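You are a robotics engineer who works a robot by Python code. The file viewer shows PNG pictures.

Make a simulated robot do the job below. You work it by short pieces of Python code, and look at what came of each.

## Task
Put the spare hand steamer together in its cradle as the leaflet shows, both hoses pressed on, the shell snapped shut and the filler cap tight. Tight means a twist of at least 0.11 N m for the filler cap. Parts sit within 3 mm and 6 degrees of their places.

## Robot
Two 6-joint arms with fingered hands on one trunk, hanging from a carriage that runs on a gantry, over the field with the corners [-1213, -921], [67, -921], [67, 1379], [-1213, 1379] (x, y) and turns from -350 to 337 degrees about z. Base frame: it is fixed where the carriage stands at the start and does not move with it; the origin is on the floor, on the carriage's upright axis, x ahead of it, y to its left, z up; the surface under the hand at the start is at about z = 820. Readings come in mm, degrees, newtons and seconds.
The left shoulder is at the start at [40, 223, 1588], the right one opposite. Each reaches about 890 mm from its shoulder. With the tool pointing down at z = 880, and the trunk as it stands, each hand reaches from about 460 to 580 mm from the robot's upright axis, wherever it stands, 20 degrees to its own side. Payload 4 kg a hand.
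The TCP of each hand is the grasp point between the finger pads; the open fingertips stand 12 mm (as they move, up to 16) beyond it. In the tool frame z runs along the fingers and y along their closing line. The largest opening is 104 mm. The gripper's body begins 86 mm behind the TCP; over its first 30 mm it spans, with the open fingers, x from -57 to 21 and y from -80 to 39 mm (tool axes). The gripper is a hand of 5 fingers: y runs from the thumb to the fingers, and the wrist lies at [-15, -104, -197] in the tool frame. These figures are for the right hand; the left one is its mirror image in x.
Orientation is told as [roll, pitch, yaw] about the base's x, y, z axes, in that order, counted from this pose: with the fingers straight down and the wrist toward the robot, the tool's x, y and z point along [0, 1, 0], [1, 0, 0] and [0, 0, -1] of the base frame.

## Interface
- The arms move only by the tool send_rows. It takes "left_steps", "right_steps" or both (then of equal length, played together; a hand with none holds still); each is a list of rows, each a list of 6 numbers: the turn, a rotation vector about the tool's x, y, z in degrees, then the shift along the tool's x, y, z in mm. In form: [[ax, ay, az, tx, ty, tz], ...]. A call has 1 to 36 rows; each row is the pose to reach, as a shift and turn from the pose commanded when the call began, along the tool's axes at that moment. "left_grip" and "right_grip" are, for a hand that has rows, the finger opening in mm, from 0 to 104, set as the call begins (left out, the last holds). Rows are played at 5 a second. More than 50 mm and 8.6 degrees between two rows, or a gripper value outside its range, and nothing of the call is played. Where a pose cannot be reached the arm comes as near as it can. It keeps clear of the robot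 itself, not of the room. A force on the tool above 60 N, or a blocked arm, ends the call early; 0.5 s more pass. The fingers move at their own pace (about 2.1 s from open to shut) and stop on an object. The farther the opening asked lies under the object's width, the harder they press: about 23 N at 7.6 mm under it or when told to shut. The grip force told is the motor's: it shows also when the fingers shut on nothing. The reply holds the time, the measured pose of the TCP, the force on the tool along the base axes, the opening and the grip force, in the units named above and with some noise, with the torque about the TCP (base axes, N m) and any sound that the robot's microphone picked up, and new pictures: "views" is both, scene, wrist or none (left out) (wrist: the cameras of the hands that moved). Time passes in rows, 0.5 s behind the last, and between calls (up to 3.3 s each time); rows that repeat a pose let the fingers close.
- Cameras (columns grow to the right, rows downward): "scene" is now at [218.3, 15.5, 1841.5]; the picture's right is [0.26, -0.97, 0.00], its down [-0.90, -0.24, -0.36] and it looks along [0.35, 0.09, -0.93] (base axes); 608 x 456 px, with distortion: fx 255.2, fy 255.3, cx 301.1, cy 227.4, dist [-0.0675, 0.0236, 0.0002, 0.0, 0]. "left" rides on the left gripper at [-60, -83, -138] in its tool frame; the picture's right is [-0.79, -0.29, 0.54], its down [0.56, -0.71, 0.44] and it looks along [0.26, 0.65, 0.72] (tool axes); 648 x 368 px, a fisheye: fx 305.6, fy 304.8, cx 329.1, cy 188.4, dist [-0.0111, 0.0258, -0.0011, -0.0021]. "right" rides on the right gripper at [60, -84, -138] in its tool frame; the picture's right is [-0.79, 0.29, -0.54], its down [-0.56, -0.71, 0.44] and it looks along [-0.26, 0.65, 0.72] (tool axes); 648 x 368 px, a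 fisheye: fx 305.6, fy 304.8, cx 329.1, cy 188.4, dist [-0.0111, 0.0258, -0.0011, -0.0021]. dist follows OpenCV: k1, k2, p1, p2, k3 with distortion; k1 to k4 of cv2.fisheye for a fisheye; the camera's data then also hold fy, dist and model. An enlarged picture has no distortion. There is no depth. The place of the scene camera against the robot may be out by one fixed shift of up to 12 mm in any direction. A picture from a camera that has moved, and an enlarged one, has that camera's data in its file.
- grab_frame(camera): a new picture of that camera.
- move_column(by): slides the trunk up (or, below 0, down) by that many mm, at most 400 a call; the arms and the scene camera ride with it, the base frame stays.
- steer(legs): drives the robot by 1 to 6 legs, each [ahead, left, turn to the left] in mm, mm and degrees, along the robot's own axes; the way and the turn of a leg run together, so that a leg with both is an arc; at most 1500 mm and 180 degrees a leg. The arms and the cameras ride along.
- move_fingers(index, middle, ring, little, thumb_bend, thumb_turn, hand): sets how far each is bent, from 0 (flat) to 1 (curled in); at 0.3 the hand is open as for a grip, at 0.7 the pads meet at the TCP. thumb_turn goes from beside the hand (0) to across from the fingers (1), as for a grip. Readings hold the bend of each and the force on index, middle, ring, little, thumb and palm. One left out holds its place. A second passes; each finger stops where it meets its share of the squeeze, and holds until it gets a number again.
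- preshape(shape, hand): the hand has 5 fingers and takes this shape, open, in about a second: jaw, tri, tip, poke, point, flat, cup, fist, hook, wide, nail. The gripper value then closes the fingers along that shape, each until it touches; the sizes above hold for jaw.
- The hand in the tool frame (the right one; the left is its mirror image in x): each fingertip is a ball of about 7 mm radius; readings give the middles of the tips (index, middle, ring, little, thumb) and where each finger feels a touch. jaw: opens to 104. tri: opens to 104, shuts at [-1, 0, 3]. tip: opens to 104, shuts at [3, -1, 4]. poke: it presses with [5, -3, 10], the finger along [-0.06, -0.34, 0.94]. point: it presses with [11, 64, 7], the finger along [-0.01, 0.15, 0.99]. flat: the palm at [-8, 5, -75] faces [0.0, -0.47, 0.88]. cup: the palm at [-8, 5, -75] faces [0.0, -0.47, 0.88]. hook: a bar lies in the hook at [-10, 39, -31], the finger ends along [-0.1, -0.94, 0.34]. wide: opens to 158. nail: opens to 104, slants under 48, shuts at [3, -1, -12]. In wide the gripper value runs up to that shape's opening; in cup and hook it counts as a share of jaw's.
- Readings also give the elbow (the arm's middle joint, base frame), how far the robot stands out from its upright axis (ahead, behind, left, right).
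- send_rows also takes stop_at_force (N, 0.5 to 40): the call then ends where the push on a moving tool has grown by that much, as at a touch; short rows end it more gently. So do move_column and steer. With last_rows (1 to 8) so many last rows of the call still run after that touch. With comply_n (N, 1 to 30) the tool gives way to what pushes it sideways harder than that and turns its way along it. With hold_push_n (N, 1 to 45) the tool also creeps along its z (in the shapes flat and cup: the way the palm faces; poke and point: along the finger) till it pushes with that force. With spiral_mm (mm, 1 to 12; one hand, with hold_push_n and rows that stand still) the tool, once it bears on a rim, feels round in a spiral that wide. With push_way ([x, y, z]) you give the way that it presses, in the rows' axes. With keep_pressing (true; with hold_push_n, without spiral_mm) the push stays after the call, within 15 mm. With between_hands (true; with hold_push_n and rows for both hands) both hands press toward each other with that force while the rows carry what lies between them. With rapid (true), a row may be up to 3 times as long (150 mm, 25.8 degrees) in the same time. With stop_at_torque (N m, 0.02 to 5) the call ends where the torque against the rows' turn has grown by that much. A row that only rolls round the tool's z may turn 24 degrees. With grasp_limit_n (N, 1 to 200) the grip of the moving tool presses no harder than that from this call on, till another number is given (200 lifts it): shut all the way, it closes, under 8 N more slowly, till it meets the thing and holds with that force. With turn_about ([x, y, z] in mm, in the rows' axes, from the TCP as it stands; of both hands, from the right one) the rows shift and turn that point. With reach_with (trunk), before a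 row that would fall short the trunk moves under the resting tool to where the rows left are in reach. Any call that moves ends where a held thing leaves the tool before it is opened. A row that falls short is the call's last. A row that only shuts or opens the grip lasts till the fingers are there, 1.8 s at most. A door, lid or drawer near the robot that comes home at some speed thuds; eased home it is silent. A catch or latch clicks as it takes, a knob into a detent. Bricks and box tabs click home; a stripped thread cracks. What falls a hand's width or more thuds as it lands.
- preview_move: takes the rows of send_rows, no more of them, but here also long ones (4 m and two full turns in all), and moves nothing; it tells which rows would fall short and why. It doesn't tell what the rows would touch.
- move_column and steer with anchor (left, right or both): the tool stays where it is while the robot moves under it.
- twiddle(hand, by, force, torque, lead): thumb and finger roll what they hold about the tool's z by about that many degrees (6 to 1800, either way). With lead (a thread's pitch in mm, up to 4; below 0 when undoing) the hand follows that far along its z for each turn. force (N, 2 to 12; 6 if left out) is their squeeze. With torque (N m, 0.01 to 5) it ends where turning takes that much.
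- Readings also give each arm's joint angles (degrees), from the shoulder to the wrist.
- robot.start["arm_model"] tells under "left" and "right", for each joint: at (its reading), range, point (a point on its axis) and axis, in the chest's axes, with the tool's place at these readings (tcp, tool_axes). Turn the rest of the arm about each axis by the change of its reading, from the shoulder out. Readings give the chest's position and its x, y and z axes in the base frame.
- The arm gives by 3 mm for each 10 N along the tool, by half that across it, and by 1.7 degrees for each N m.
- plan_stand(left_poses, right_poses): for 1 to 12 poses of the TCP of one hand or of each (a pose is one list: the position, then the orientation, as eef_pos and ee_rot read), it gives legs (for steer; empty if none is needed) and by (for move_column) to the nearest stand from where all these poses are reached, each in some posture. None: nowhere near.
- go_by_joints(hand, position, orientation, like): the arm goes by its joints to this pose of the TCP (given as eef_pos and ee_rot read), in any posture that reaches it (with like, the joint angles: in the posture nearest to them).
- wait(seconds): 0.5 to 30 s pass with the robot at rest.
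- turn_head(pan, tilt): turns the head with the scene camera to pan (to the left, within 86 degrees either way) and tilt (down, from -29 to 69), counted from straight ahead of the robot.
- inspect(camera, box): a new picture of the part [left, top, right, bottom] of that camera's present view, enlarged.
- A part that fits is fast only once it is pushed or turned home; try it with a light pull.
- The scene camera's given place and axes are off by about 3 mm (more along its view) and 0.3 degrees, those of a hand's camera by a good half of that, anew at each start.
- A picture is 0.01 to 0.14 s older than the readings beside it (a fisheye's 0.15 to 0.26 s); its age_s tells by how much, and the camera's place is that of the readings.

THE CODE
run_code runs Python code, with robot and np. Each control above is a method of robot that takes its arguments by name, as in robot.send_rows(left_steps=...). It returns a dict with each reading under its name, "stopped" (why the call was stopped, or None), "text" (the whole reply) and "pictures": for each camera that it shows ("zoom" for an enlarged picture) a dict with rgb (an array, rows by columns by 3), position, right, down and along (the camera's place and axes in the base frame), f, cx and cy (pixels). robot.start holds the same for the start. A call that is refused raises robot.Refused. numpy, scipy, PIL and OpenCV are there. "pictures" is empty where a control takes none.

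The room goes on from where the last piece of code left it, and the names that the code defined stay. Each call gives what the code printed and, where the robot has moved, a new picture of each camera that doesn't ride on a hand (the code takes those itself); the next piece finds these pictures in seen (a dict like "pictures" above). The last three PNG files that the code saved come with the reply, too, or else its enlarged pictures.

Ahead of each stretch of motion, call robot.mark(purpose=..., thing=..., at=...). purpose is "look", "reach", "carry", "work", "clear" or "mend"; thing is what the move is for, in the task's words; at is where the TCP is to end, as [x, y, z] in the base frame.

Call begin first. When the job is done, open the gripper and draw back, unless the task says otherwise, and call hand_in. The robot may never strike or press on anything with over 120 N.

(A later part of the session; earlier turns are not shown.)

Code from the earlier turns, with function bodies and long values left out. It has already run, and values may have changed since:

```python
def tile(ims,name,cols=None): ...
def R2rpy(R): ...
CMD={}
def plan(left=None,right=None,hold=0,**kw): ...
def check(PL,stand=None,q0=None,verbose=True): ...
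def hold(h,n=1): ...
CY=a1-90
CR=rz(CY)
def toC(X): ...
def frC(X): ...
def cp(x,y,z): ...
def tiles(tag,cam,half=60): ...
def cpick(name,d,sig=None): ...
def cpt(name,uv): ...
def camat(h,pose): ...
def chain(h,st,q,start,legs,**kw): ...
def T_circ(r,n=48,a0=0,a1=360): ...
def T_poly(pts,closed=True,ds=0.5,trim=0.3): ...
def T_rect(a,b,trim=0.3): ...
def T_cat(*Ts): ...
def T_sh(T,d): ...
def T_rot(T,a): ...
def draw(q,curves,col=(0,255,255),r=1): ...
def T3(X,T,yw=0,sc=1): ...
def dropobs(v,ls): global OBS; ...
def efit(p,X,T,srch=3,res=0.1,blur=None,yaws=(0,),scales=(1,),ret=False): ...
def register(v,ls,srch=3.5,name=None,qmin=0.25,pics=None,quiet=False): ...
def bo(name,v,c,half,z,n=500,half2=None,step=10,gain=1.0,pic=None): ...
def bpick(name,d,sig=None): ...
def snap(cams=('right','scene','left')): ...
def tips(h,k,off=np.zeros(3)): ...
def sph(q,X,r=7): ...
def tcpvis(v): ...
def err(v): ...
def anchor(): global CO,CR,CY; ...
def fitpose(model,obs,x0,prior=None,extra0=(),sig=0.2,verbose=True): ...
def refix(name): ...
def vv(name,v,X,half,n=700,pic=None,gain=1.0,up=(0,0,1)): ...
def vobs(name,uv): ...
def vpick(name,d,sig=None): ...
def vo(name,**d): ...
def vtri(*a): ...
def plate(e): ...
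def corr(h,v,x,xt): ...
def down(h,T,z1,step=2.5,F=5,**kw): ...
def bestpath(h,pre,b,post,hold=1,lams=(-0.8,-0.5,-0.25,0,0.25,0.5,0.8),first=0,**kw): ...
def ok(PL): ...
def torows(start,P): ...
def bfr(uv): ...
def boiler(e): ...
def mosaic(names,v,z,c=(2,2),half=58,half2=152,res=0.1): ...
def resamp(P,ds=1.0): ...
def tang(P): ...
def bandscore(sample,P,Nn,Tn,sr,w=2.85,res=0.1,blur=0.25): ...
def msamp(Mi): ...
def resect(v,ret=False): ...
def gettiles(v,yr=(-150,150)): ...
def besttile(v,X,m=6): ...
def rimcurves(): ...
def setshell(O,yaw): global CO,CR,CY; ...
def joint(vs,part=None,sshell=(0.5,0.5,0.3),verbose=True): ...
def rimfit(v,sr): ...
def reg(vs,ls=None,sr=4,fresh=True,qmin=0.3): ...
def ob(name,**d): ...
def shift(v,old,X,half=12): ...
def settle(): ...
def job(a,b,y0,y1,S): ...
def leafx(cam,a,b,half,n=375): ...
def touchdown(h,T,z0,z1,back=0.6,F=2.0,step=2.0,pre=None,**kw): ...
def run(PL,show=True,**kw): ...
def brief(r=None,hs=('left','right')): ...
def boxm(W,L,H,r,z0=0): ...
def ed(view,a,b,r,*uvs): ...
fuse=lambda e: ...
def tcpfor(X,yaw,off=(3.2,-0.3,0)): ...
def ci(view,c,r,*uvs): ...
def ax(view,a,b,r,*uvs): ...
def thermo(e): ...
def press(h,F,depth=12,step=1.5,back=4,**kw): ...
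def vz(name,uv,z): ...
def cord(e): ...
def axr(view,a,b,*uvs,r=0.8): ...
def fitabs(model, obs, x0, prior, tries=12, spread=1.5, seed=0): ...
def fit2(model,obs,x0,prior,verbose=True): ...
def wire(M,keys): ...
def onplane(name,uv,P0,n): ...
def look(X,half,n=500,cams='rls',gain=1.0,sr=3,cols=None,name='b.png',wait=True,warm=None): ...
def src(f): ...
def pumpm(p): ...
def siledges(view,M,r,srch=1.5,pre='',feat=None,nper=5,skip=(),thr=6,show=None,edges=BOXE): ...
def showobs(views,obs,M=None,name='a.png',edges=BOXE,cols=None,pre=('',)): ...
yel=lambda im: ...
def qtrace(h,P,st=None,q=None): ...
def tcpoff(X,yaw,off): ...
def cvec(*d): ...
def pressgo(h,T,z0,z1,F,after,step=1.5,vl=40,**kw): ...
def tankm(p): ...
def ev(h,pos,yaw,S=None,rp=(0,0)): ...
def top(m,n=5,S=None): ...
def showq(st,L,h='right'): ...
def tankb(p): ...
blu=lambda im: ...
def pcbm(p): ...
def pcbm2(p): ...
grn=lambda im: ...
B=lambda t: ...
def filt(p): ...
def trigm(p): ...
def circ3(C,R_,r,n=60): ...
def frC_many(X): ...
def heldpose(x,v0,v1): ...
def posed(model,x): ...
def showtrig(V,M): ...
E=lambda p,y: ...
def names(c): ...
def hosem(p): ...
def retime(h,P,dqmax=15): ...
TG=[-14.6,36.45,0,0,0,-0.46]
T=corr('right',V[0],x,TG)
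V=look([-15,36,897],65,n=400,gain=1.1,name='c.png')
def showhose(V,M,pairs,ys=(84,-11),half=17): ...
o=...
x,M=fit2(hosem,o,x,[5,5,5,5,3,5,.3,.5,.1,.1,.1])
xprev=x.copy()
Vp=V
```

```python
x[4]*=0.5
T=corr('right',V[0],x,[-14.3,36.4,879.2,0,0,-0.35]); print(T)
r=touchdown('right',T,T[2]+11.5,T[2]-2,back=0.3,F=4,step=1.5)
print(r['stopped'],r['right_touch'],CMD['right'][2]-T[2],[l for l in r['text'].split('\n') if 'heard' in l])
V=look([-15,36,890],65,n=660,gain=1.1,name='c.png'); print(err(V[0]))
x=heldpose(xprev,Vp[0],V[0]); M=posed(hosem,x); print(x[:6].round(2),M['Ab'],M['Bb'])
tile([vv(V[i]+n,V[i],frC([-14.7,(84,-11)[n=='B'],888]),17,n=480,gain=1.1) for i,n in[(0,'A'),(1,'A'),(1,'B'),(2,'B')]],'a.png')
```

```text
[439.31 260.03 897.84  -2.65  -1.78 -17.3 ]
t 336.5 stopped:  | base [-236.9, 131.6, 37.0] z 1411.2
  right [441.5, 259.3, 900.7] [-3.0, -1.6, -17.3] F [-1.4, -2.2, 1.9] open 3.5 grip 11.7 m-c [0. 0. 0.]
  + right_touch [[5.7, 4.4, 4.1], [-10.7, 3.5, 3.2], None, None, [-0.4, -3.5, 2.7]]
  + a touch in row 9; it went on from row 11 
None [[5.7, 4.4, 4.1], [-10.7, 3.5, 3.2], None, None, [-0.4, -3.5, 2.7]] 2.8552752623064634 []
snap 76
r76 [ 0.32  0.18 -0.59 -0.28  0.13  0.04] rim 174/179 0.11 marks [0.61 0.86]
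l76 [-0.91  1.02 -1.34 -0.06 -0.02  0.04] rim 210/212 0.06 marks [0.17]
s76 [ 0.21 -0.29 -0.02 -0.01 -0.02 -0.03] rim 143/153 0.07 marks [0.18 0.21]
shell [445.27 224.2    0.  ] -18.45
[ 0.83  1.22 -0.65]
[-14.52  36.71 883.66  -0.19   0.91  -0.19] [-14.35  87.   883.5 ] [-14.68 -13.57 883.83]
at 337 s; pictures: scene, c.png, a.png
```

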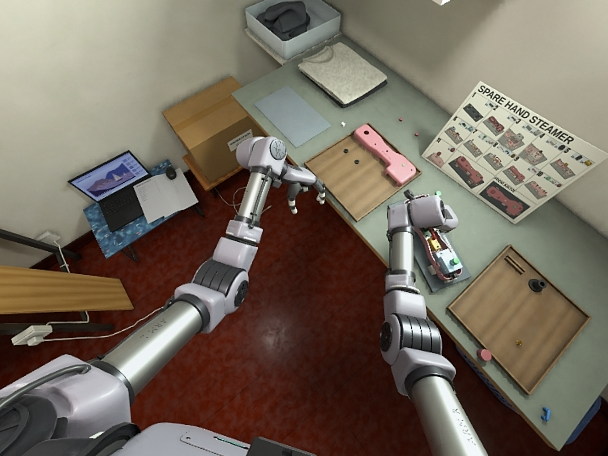

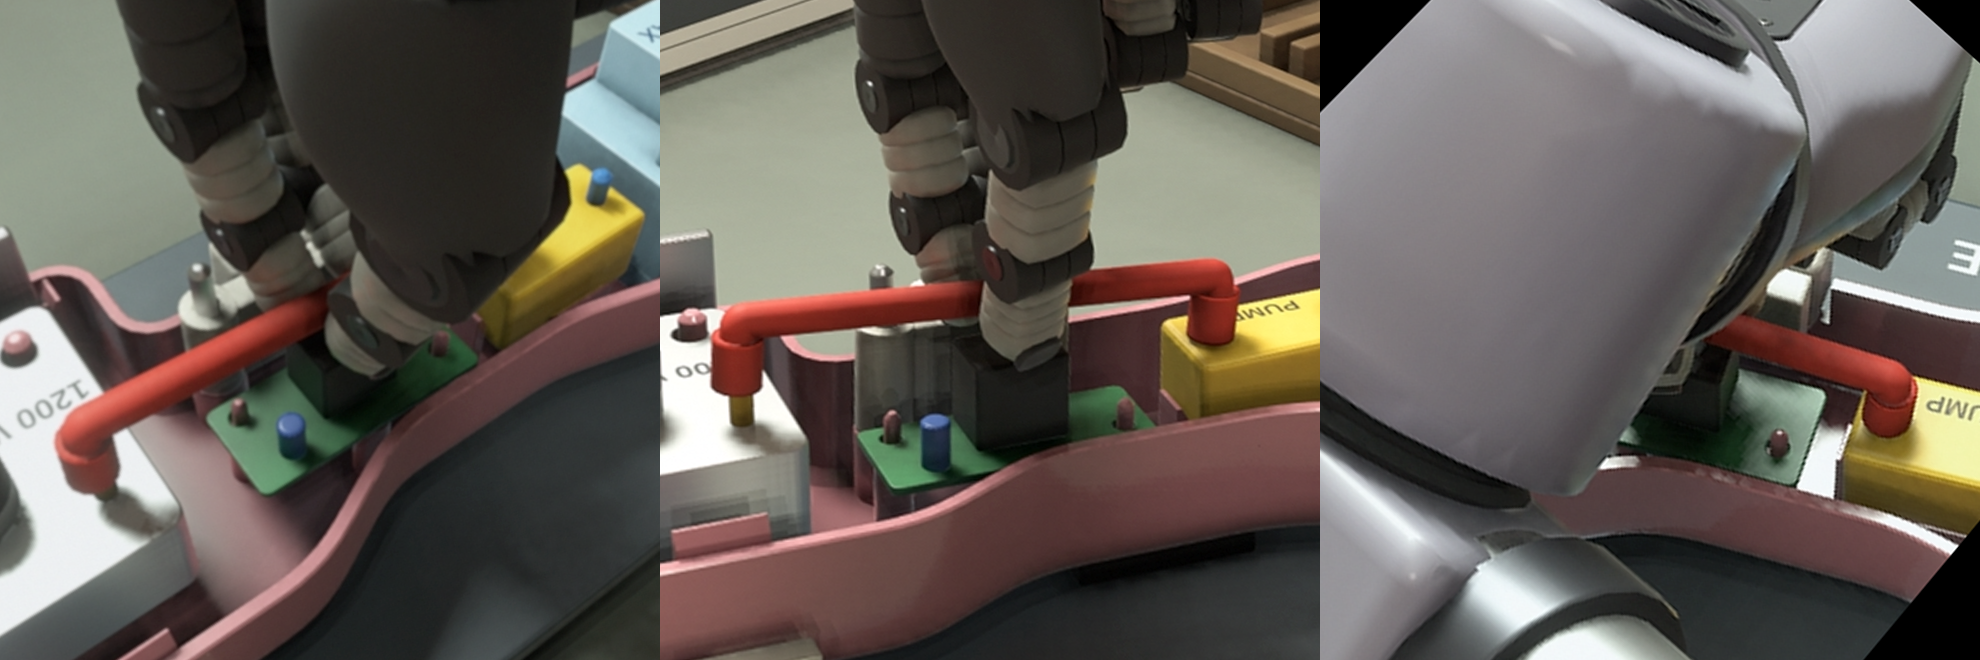

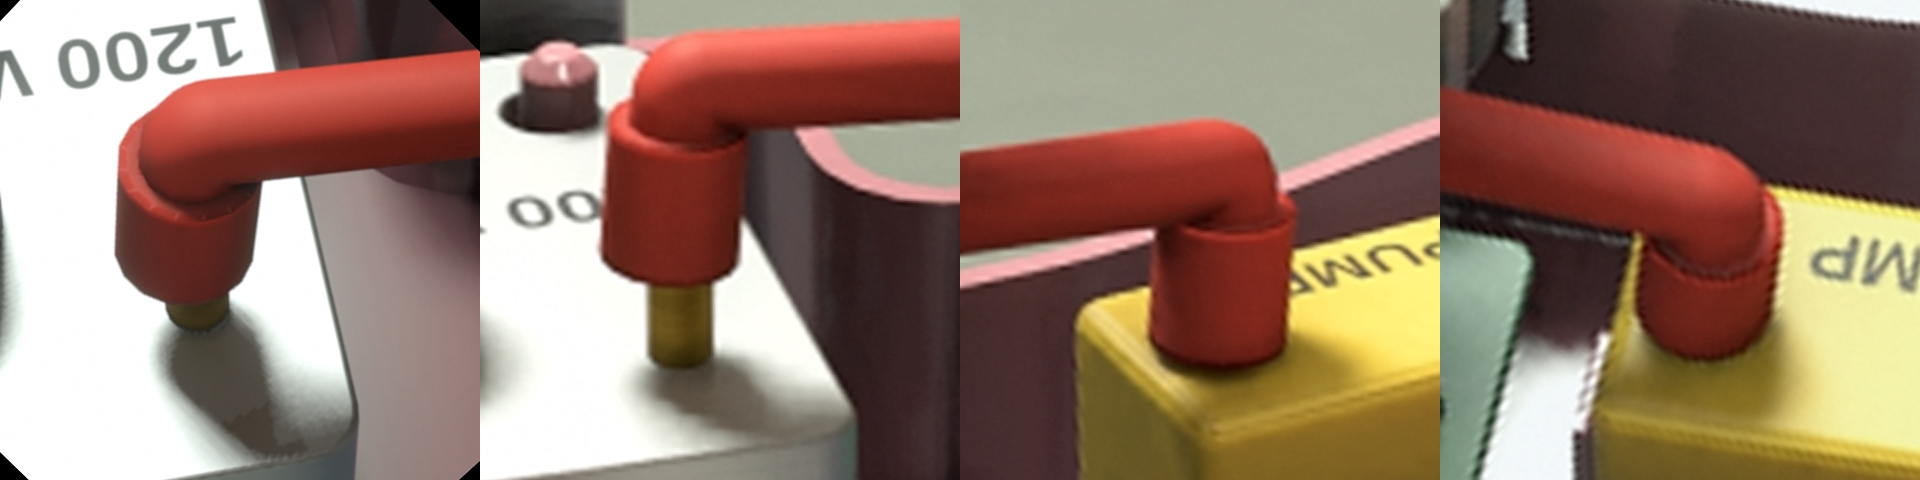

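```python
T=CMD['right'].copy(); T[:3]+=cvec(-0.2,-1.2,0)
T2=T.copy(); T2[2]-=5.5; T2[3]+=3.5
P=np.r_[[T],np.linspace(T,T2,6)[1:]]; P=np.r_[P,[P[-1]+[0,0,0.2,0,0,0]]]
r=run({'right':P},stop_at_force=5,last_rows=1)
print(r['stopped'],r['right_touch'],[l for l in r['text'].split('\n') if 'heard' in l])
V=look([-15,36,890],65,n=660,gain=1.1,name='c.png'); print(err(V[0]))
tile([vv(V[i]+n,V[i],frC([-14.7,(84,-11)[n=='B'],888]),17,n=480,gain=1.1) for i,n in[(0,'A'),(1,'A'),(1,'B'),(2,'B')]],'a.png')
```

```text
t 339.1 stopped: stopped in row 7 (right hand): the force on the tool changed by as much as was asked; the commanded pose now l | base [-237.0, 131.6, 37.0] z 1411.2
  right [442.0, 259.5, 896.2] [0.5, -1.7, -17.2] F [-0.2, 0.0, 0.9] open 3.6 grip 11.8 m-c [0. 0. 0.]
  + right_touch [[6.1, 5.0, 4.1], [-10.4, 3.6, 2.3], None, None, [0.6, -2.3, 3.7]]
stopped in row 7 (right hand): the force on the tool changed by as much as was asked; the commanded pose now lies on the row's line, as far along as the tool got [[6.1, 5.0, 4.1], [-10.4, 3.6, 2.3], None, None, [0.6, -2.3, 3.7]] []
snap 77
r77 [ 0.52 -1.   -1.13 -0.1   0.    0.2 ] rim 183/188 0.06 marks []
l77 [-0.63  1.21 -1.09 -0.04  0.01  0.01] rim 203/211 0.09 marks [0.4  0.31]
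s77 [ 0.21 -0.19 -0.17  0.   -0.   -0.05] rim 145/147 0.07 marks [0.59 0.23]
shell [445.07 224.32   0.  ] -18.5
[0.26 0.42 0.15]
at 340 s; pictures: scene, c.png, a.png
```

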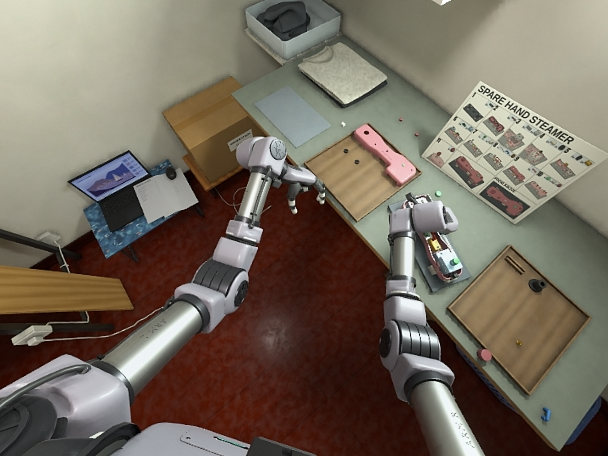

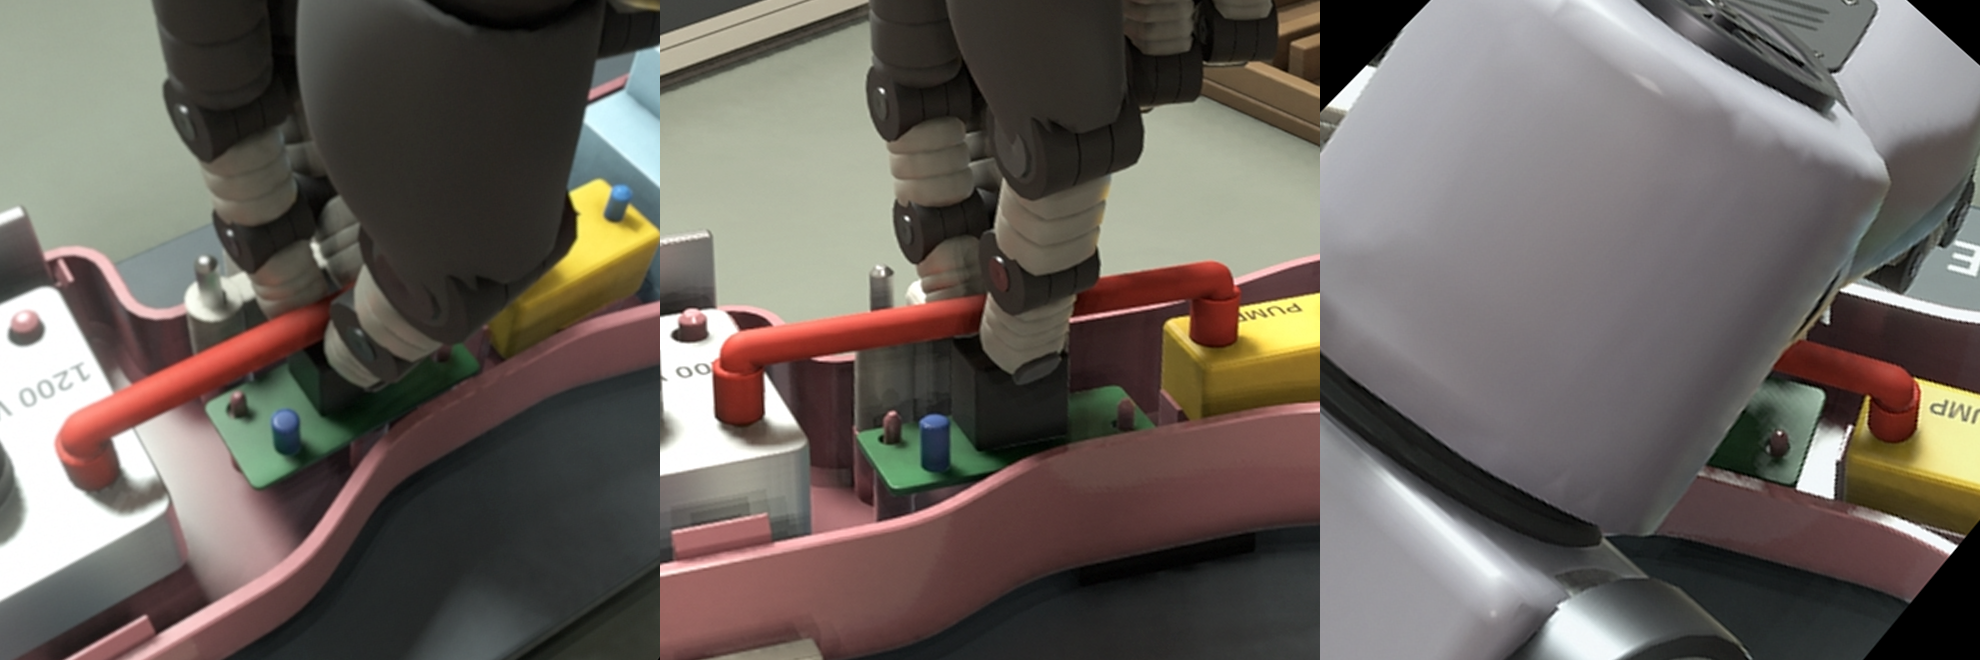

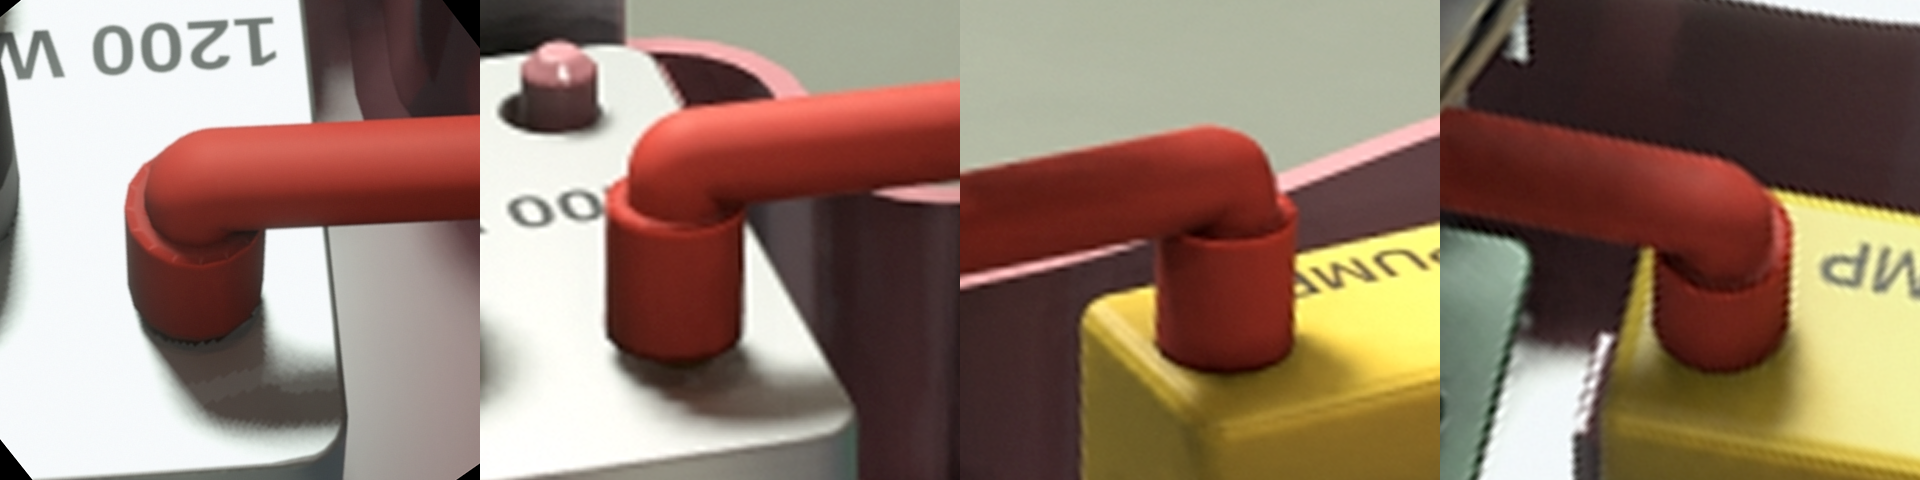

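```python
robot.mark(purpose='work',thing='red hose',at=[float(v) for v in CMD['right'][:3]])
r=press('right',24,depth=15,back=2,right_grip=0,grasp_limit_n=30)
print([l for l in r['text'].split('\n') if 'heard' in l or 'touch' in l], r['right_fingertips'])
V=look([-15,36,890],65,n=660,gain=1.1,name='c.png'); print(err(V[0]))
tile([vv(V[i]+n,V[i],frC([-14.7,(84,-11)[n=='B'],888]),17,n=480,gain=1.1) for i,n in[(0,'A'),(1,'A'),(1,'B'),(2,'B')]],'a.png')
```

```text
t 342.8 stopped:  | base [-236.9, 131.6, 37.0] z 1411.2
  right [439.8, 259.5, 897.4] [0.6, -1.9, -17.4] F [0.3, 0.6, -2.2] open 3.2 grip 23.1 m-c [0. 0. 0.]
  + right_touch [[5.5, 3.2, 5.1], [-10.3, 3.1, 2.0], None, None, [-1.3, -4.5, 2.1]]
  + a touch in row 10; it went on from row 11 
  + heard snap
['right_touch: [[5.5, 3.2, 5.1], [-10.3, 3.1, 2.0], -, -, [-1.3, -4.5, 2.1]]', 'a touch in row 10; it went on from row 11', 'heard: snap'] [[6.0, 8.1, 3.4], [-10.3, 7.8, 2.1], [-27.3, -3.2, -65.1], [-43.2, -7.1, -70.4], [-1.2, -8.5, 2.2]]
snap 78
r78 [ 1.27 -1.39 -0.82 -0.08 -0.06  0.15] rim 177/179 0.05 marks []
l78 [-0.92  1.46 -1.16 -0.06 -0.01  0.03] rim 208/210 0.07 marks [0.1]
s78 [ 0.4  -0.03 -0.34 -0.   -0.01 -0.03] rim 145/151 0.10 marks [0.56 0.36]
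shell [444.22 224.32   0.  ] -18.77
[ 1.52  0.44 -1.43]
at 343 s; pictures: scene, c.png, a.png
```

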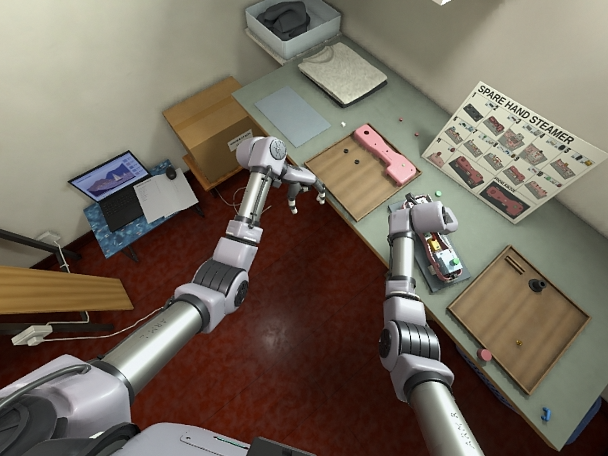

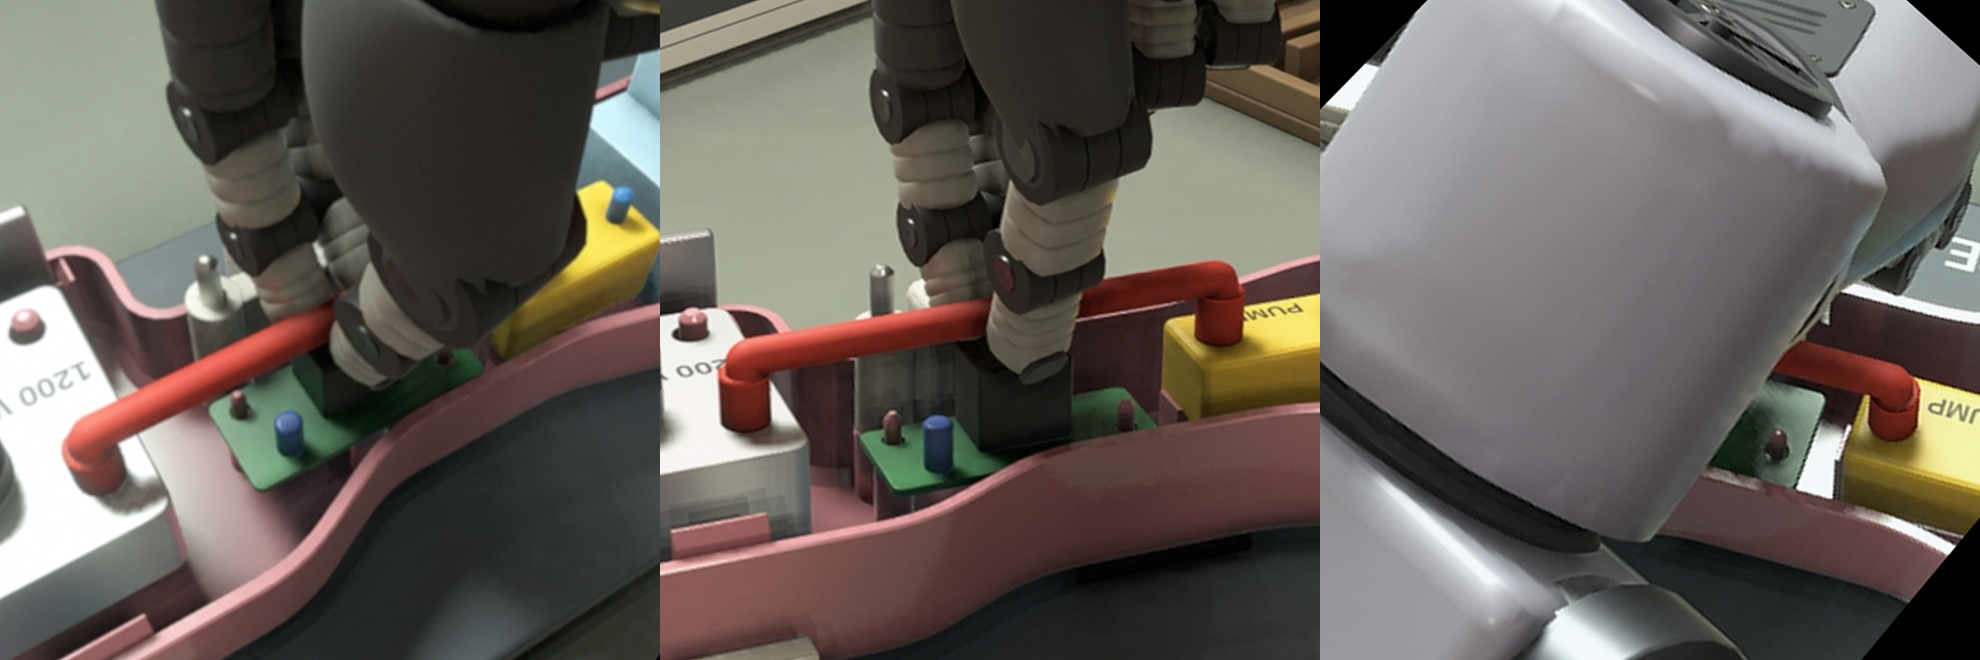

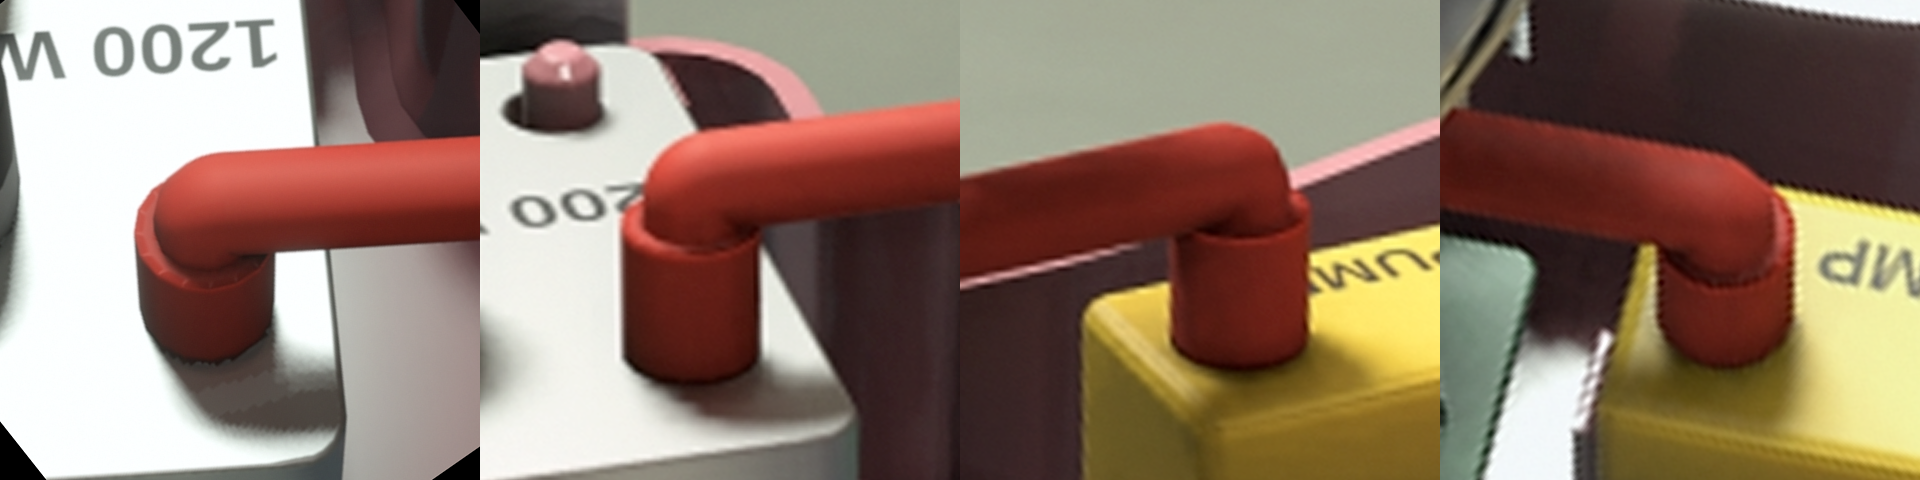

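```python
o=ax('r72_blue','At','Bt','r',(260,389),(540,369),(300,503),(490,490))+ci('r72_blue','Am','R',(654,430),(600,363))+ci('r72_blue','Bm','R',(125,460),(190,380))+ci('r72_blue','Ab','Rb',(570,537))+ci('r72_blue','Bb','Rb',(215,559))
print(frC(vz('r72_blue',(575,432),832)),frC(vz('r72_blue',(205,458),832)))
pa,pb=frC(vz('r72_blue',(575,432),832)),frC(vz('r72_blue',(205,458),832)); d_=pa-pb; ang=np.degrees(np.arctan2(d_[1],d_[0]))
x,M=fit2(hosem,o,np.r_[toC((pa+pb)/2-[0,0,10]),0,0,ang-90-CY,11.6,13.7,3.5,4.92,10],[5,5,1,.1,.1,5,1,.3,.1,.1,.1]); print(frC(x[:3]),x[5]+90+CY); xbl=x.copy()
axb=(x[5]+90+CY)%180; cb_=frC(x[:3])
hov=tcpoff([cb_[0],cb_[1],872],axb-90,(-2,0,0)); up=CMD['right'].copy(); up[2]=950; up[3:5]=0; u1=CMD['right'].copy(); u1[2]+=20; u2=up*0.6+hov*0.4; u2[2]=948
PL=retime('right',plan(right=[u1,up,u2,hov+[0,0,15,0,0,0],hov])['right']); check(PL); ok(PL); print(np.c_[qtrace('right',PL['right']).round(0),np.array([toC(w[:3]) for w in PL['right']]).round(0),PL['right'][:,5].round(0)])
```

```text
[ 311.5  -341.54  832.  ] [ 333.2  -334.03  832.  ]
pose [  65.3  -571.17  822.23   -0.     -0.   -232.63   11.42   13.69    3.52    4.98   10.01] 
  sd [0.17 0.16 0.97 0.1  0.1  0.44 0.18 0.28 0.07 0.08 0.1 ] 
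  res [0.07 0.09 0.07 0.   0.   0.   0.03 0.17 0.06 0.07]
[ 322.3  -337.5   822.23] -161.40065853898153
right rows 19 margins [ 22.  14.  36. 124.  24.  41.] err 0.0 maxdq 8 qend [-41.  59.  87.  22. -65. 128.] elbow [  30. -316. 1258.] wrist [ 277. -243. 1069.]
[[  29.   -5.   56.  -40.  -66.   67.    0.  -16.   32.  910.  -17.]
 [  29.   -5.   61.  -37.  -71.   63.    0.  -15.   31.  938.  -18.]
 [  26.   -3.   69.  -35.  -76.   61.    0.  -11.   -2.  950.  -20.]
 [  22.   -1.   75.  -33.  -79.   62.    0.   -6.  -41.  949.  -24.]
 [  18.    2.   81.  -31.  -82.   64.    0.   -0.  -80.  949.  -27.]
 [  14.    6.   86.  -28.  -85.   66.    0.    5. -118.  949.  -31.]
 [  10.   10.   90.  -25.  -88.   69.    0.   10. -157.  948.  -34.]
 [   6.   15.   94.  -21.  -90.   73.    0.   16. -196.  948.  -38.]
 [   2.   20.   97.  -17.  -91.   78.    0.   21. -234.  944.  -41.]
 [  -3.   25.   99.  -12.  -91.   83.    0.   26. -272.  937.  -45.]
 [  -8.   30.  100.   -7.  -91.   90.    0.   31. -310.  931.  -48.]
 [ -14.   36.  101.   -2.  -89.   97.    0.   37. -349.  924.  -52.]
 [ -19.   42.  101.    4.  -87.  104.    0.   42. -387.  918.  -55.]
 [ -26.   48.  100.    9.  -83.  112.    0.   47. -425.  912.  -58.]
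 [ -32.   54.   99.   14.  -79.  119.    0.   52. -463.  905.  -62.]
 [ -38.   59.   97.   19.  -73.  125.    0.   57. -501.  899.  -65.]
 [ -43.   63.   94.   23.  -68.  131.    0.   63. -539.  892.  -69.]
 [ -44.   63.   90.   24.  -65.  131.    0.   66. -565.  883.  -71.]
 [ -41.   59.   87.   22.  -65.  128.    0.   67. -570.  872.  -71.]]
at 343 s; pictures: scene
```

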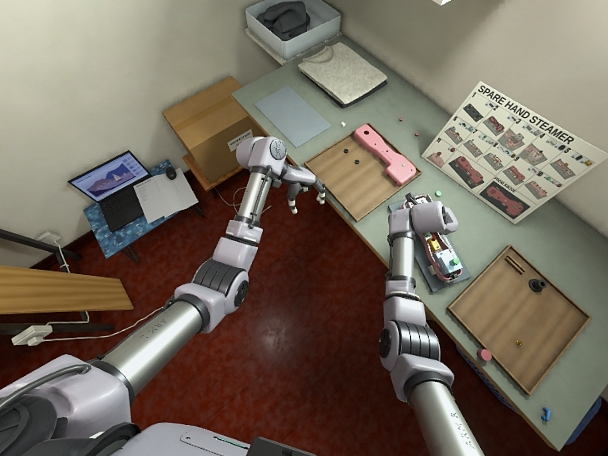

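```python
robot.mark(purpose='clear',thing='red hose',at=[float(v) for v in up[:3]])
r=run(hold('right',1),right_grip=14,grasp_limit_n=200)
robot.mark(purpose='reach',thing='blue hose',at=[float(hov[0]),float(hov[1]),839.0])
r=run(PL,right_grip=19)
V=look([-5,30,885],70,n=900,gain=1.1,cams='ls')
k=snap(('right',)); v='r%d'%k
tile([vv(v+'_blue',v,(322,-338,830),28,n=900)],'a.png')
```

```text
t 344.9 stopped:  | base [-237.0, 131.6, 37.0] z 1411.3
  right [440.4, 259.6, 896.9] [0.7, -1.9, -17.4] F [0.7, 0.2, -0.3] open 15.1 grip 0.0 m-c [ 0.6  0.1 -0.5]
  + right_mean force [0.51, -0.14, -1.37]
t 349.1 stopped:  | base [-237.0, 131.6, 37.0] z 1411.3
  right [324.0, -337.2, 870.3] [-0.4, 0.3, -71.2] F [0.2, 0.0, 0.2] open 20.2 grip 0.0 m-c [-0.2 -0.3 -1.7]
snap 79
l79 [-0.7   1.16 -1.22 -0.06  0.01  0.03] rim 203/207 0.08 marks [0.18]
s79 [ 0.31 -0.23 -0.14 -0.02 -0.01 -0.01] rim 211/219 0.09 marks [0.21 0.57]
shell [444.22 223.97   0.  ] -18.69
snap 80
at 350 s; pictures: scene, b.png, a.png
```

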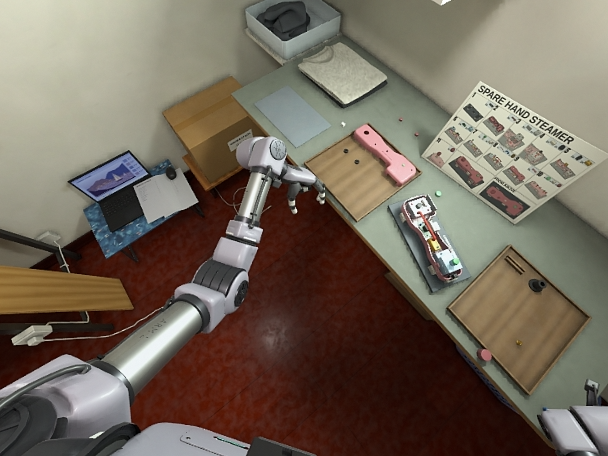

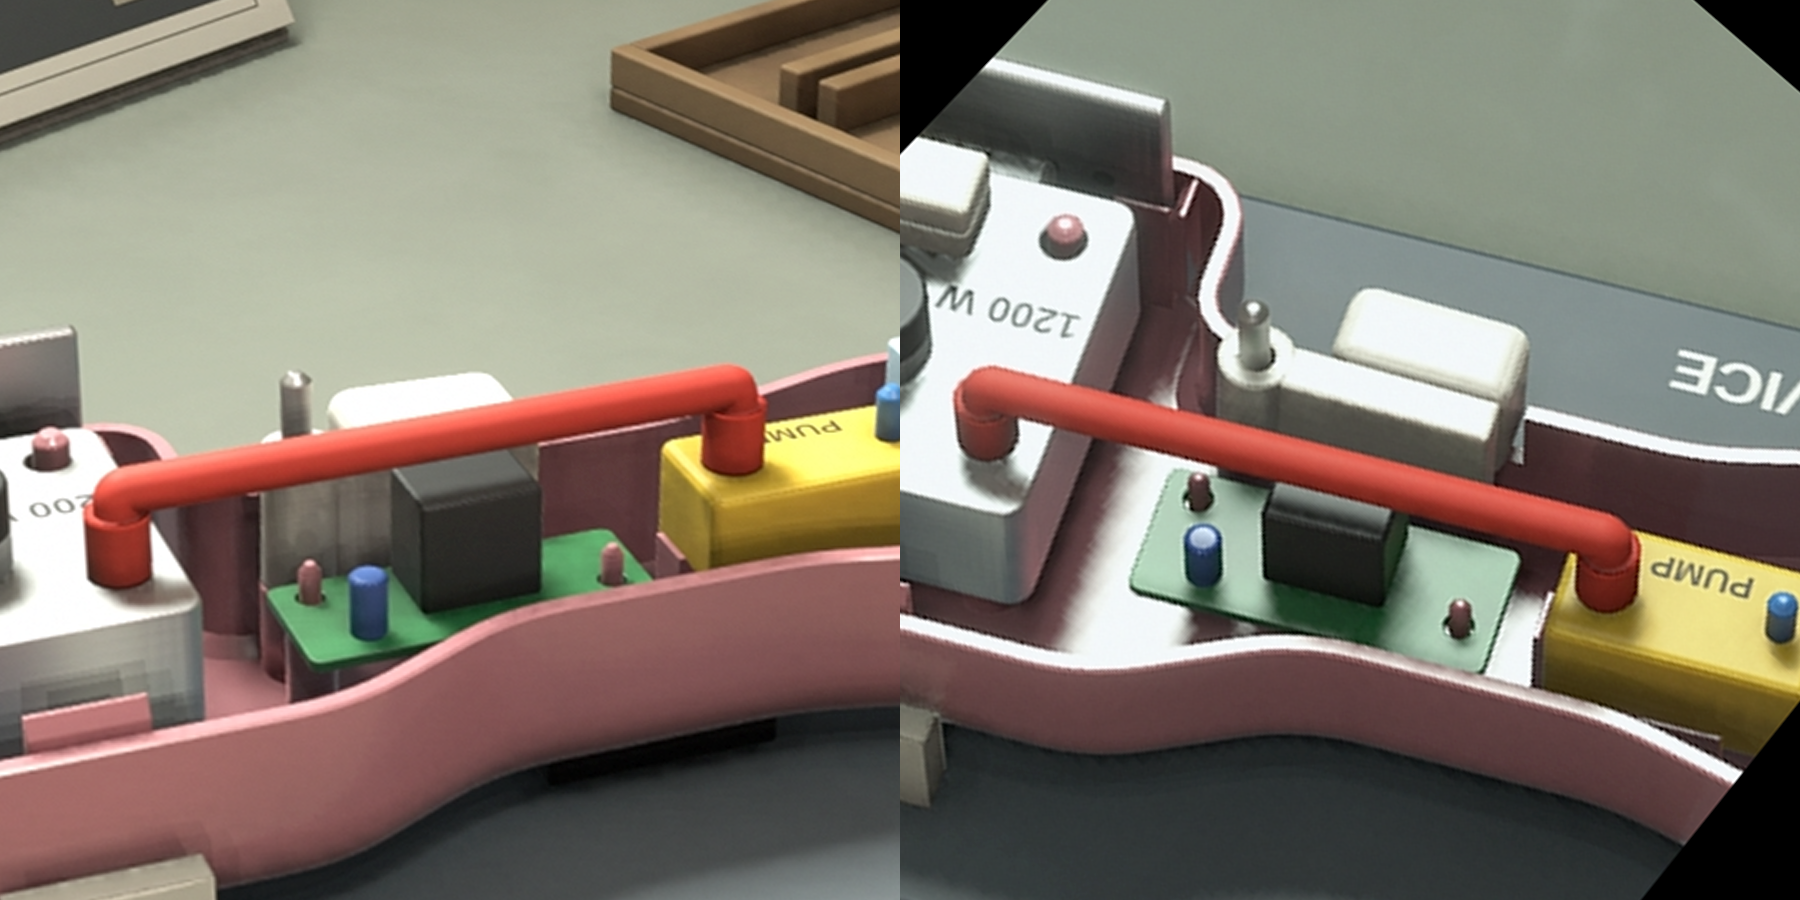

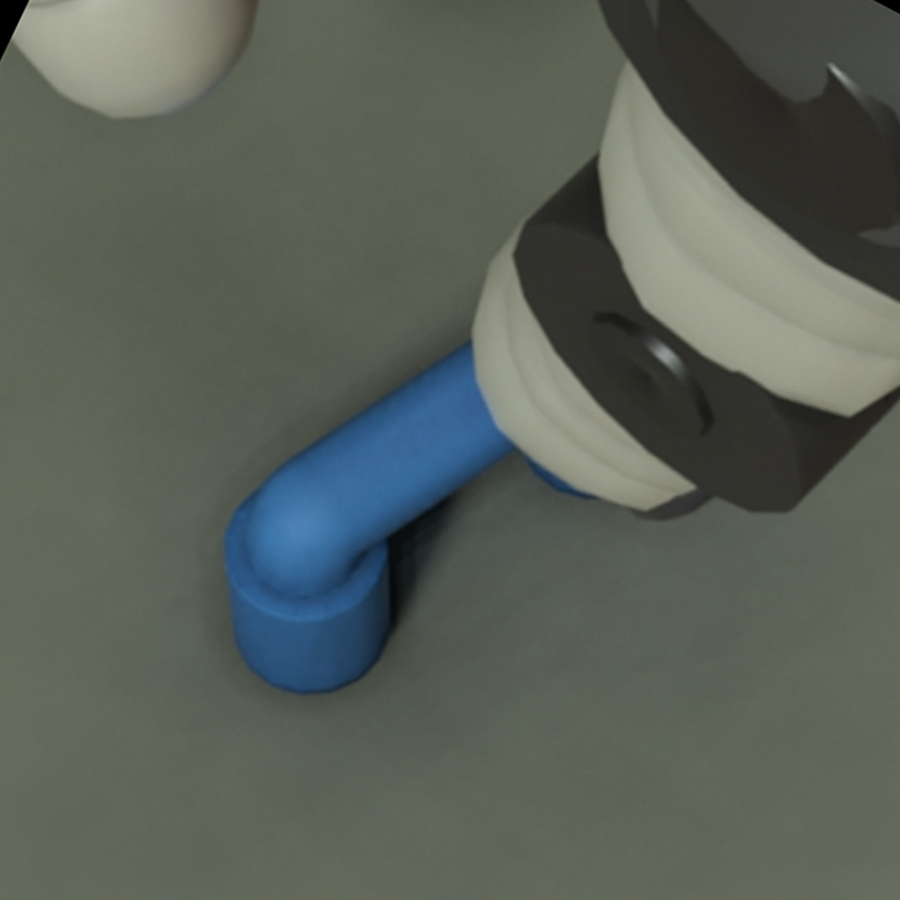

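```python
o=ax('r80_blue','At','Bt','r',(320,438),(465,345),(400,529),(510,455))+ax('r80_blue','Ab','Am','R',(230,585),(390,600))+ci('r80_blue','Ab','Rb',(312,693))+ci('r80_blue','Am','R',(226,545),(308,620))+ci('r80_blue','Bb','Rb',(570,492))
x0=xbl.copy(); x0[5]+=180; x0[2]=822; x0[6]=11.55
x,M=fit2(hosem,o,x0,[5,5,.7,.1,.1,3,.15,.3,.1,.1,.3]); print(frC(x[:3]),x[5]+90+CY); xbl=x.copy()
tv,Rv=tcpvis('r80'); print(tv,R2rpy(Rv))
c=frC(M['c']); yw=x[5]+CY
tg=tcpoff(c+[0,0,3.6+0.5],yw,(-2,0,0)); G=CMD['right'].copy(); G[:3]+=tg[:3]-tv; G[3:]+=tg[3:]-R2rpy(Rv); print(G)
m1=G.copy(); m1[2]+=16
r=run(plan(right=[m1,G],vl=9),stop_at_force=3)
r=run(hold('right',1),right_grip=0,grasp_limit_n=12); print(r['right_fingertips'],r['right_finger forces'])
k=snap(('right',)); v='r%d'%k
tile([vv(v+'_blue',v,(322,-338,832),22,n=800)],'a.png')
```

```text
pose [  63.73 -570.33  821.97    0.     -0.    -53.06   11.52   13.7     3.55    4.95   10.08] 
  sd [0.18 0.41 0.68 0.1  0.1  0.91 0.11 0.26 0.07 0.08 0.26] 
  res [0.04 0.01 0.05 0.01 0.06 0.06 0.06 0.02 0.08 0.03]
[ 321.85 -336.7   821.97] 18.249657574261512
[ 324.88 -336.63  872.03] [ -0.37   0.24 -71.3 ]
[ 323.06 -336.31  839.74    0.37   -0.24  -71.85]
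t 351.5 stopped:  | base [-237.0, 131.6, 37.0] z 1411.3
  right [322.2, -336.4, 838.8] [-0.2, -0.2, -71.6] F [1.4, 0.9, -1.0] open 20.2 grip 0.1 m-c [-0.9 -0.1 -0.9]
t 353.2 stopped:  | base [-237.0, 131.6, 37.0] z 1411.3
  right [322.2, -336.4, 838.9] [-0.1, -0.2, -71.6] F [0.6, -0.8, -0.4] open 2.9 grip 11.6 m-c [-0.9 -0.1 -0.8]
  + right_mean force [0.0, 0.23, -0.09]
  + right_touch [[5.7, 3.4, 4.2], [-9.9, 2.4, 4.2], None, None, [0.1, -5.2, 3.1]]
[[5.4, 6.5, 4.1], [-10.8, 6.3, 4.0], [-26.3, -6.3, -61.3], [-42.0, -10.0, -67.1], [0.5, -10.3, 2.2]] [6.7, 5.4, 0.0, 0.0, 12.1, 0.1]
snap 81
at 353 s; pictures: scene, a.png
```

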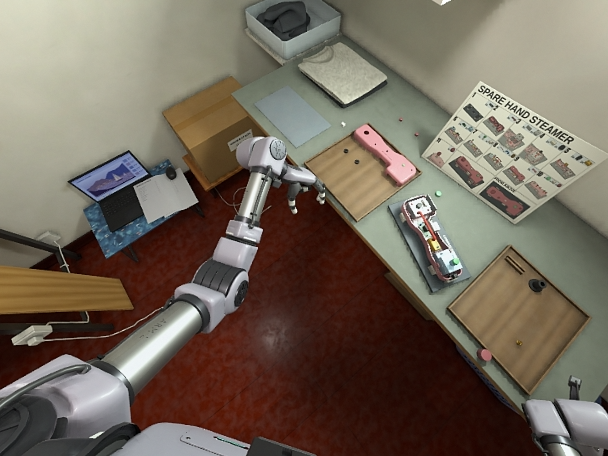

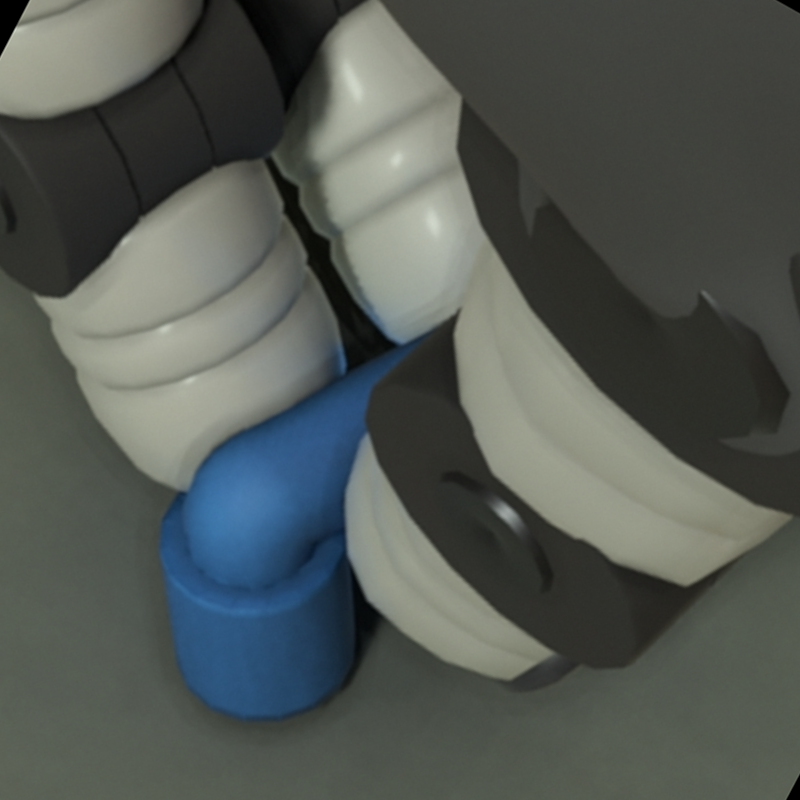

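```python
x=xbl.copy(); x[:2]+=(CR.T@(Rv@np.array([0,-1,0])))[:2]
H=corr('right','r81',x,[-15.2,-52.9,898,0,0,0]); H[:2]-=[2,0.5]; print(H)
H2=H.copy(); H2[2]=956; up=CMD['right'].copy(); up[2]+=50; u2=(up*0.3+H2*0.7); u2[2]=953
PL=retime('right',plan(right=[up,u2,H2,H],blend=18)['right']); check(PL); ok(PL); print(np.array([toC(w[:3]) for w in PL['right']]).round(0)[-8:])
robot.mark(purpose='carry',thing='blue hose',at=[float(H[0]),float(H[1]),897.0])
r=run(PL)
V=look([-15,-53,895],24,n=660,gain=1.15); print(err(V[0]))
```

```text
[411.03 179.72 915.77   0.36  -0.24 -18.79]
right rows 18 margins [ 21.  15.  40. 132.  25.  39.] err 0.0 maxdq 8 qend [ 17.  -0.  77. -32. -73.  60.] elbow [  28.   55. 1091.] wrist [ 306.  198. 1112.]
[[  13. -244.  947.]
 [   7. -207.  953.]
 [   1. -169.  954.]
 [  -5. -132.  954.]
 [ -11.  -95.  955.]
 [ -16.  -57.  953.]
 [ -17.  -53.  928.]
 [ -17.  -53.  916.]]
t 357.3 stopped:  | base [-237.0, 131.6, 37.0] z 1411.3
  right [412.2, 179.3, 914.8] [0.2, 0.1, -18.9] F [-0.3, -0.3, 0.5] open 2.1 grip 12.1 m-c [ 1.2 -0.4 -1. ]
  + right_touch [[5.6, 1.9, 4.1], [-10.3, 1.3, 3.3], None, None, [-0.4, -5.9, 3.0]]
snap 82
r82 [-0.73 -0.67 -1.17  0.06  0.03  0.17] rim 201/213 0.06 marks [0.02]
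l82 [-0.64  1.34 -0.85 -0.02 -0.01 -0.02] rim 201/207 0.10 marks [0.2]
s82 [ 0.51 -0.21 -0.21 -0.01 -0.01 -0.04] rim 132/137 0.08 marks [0.25]
shell [444.3  223.93   0.  ] -18.8
[ 1.6  -0.17 -0.95]
at 358 s; pictures: scene, b.png
```

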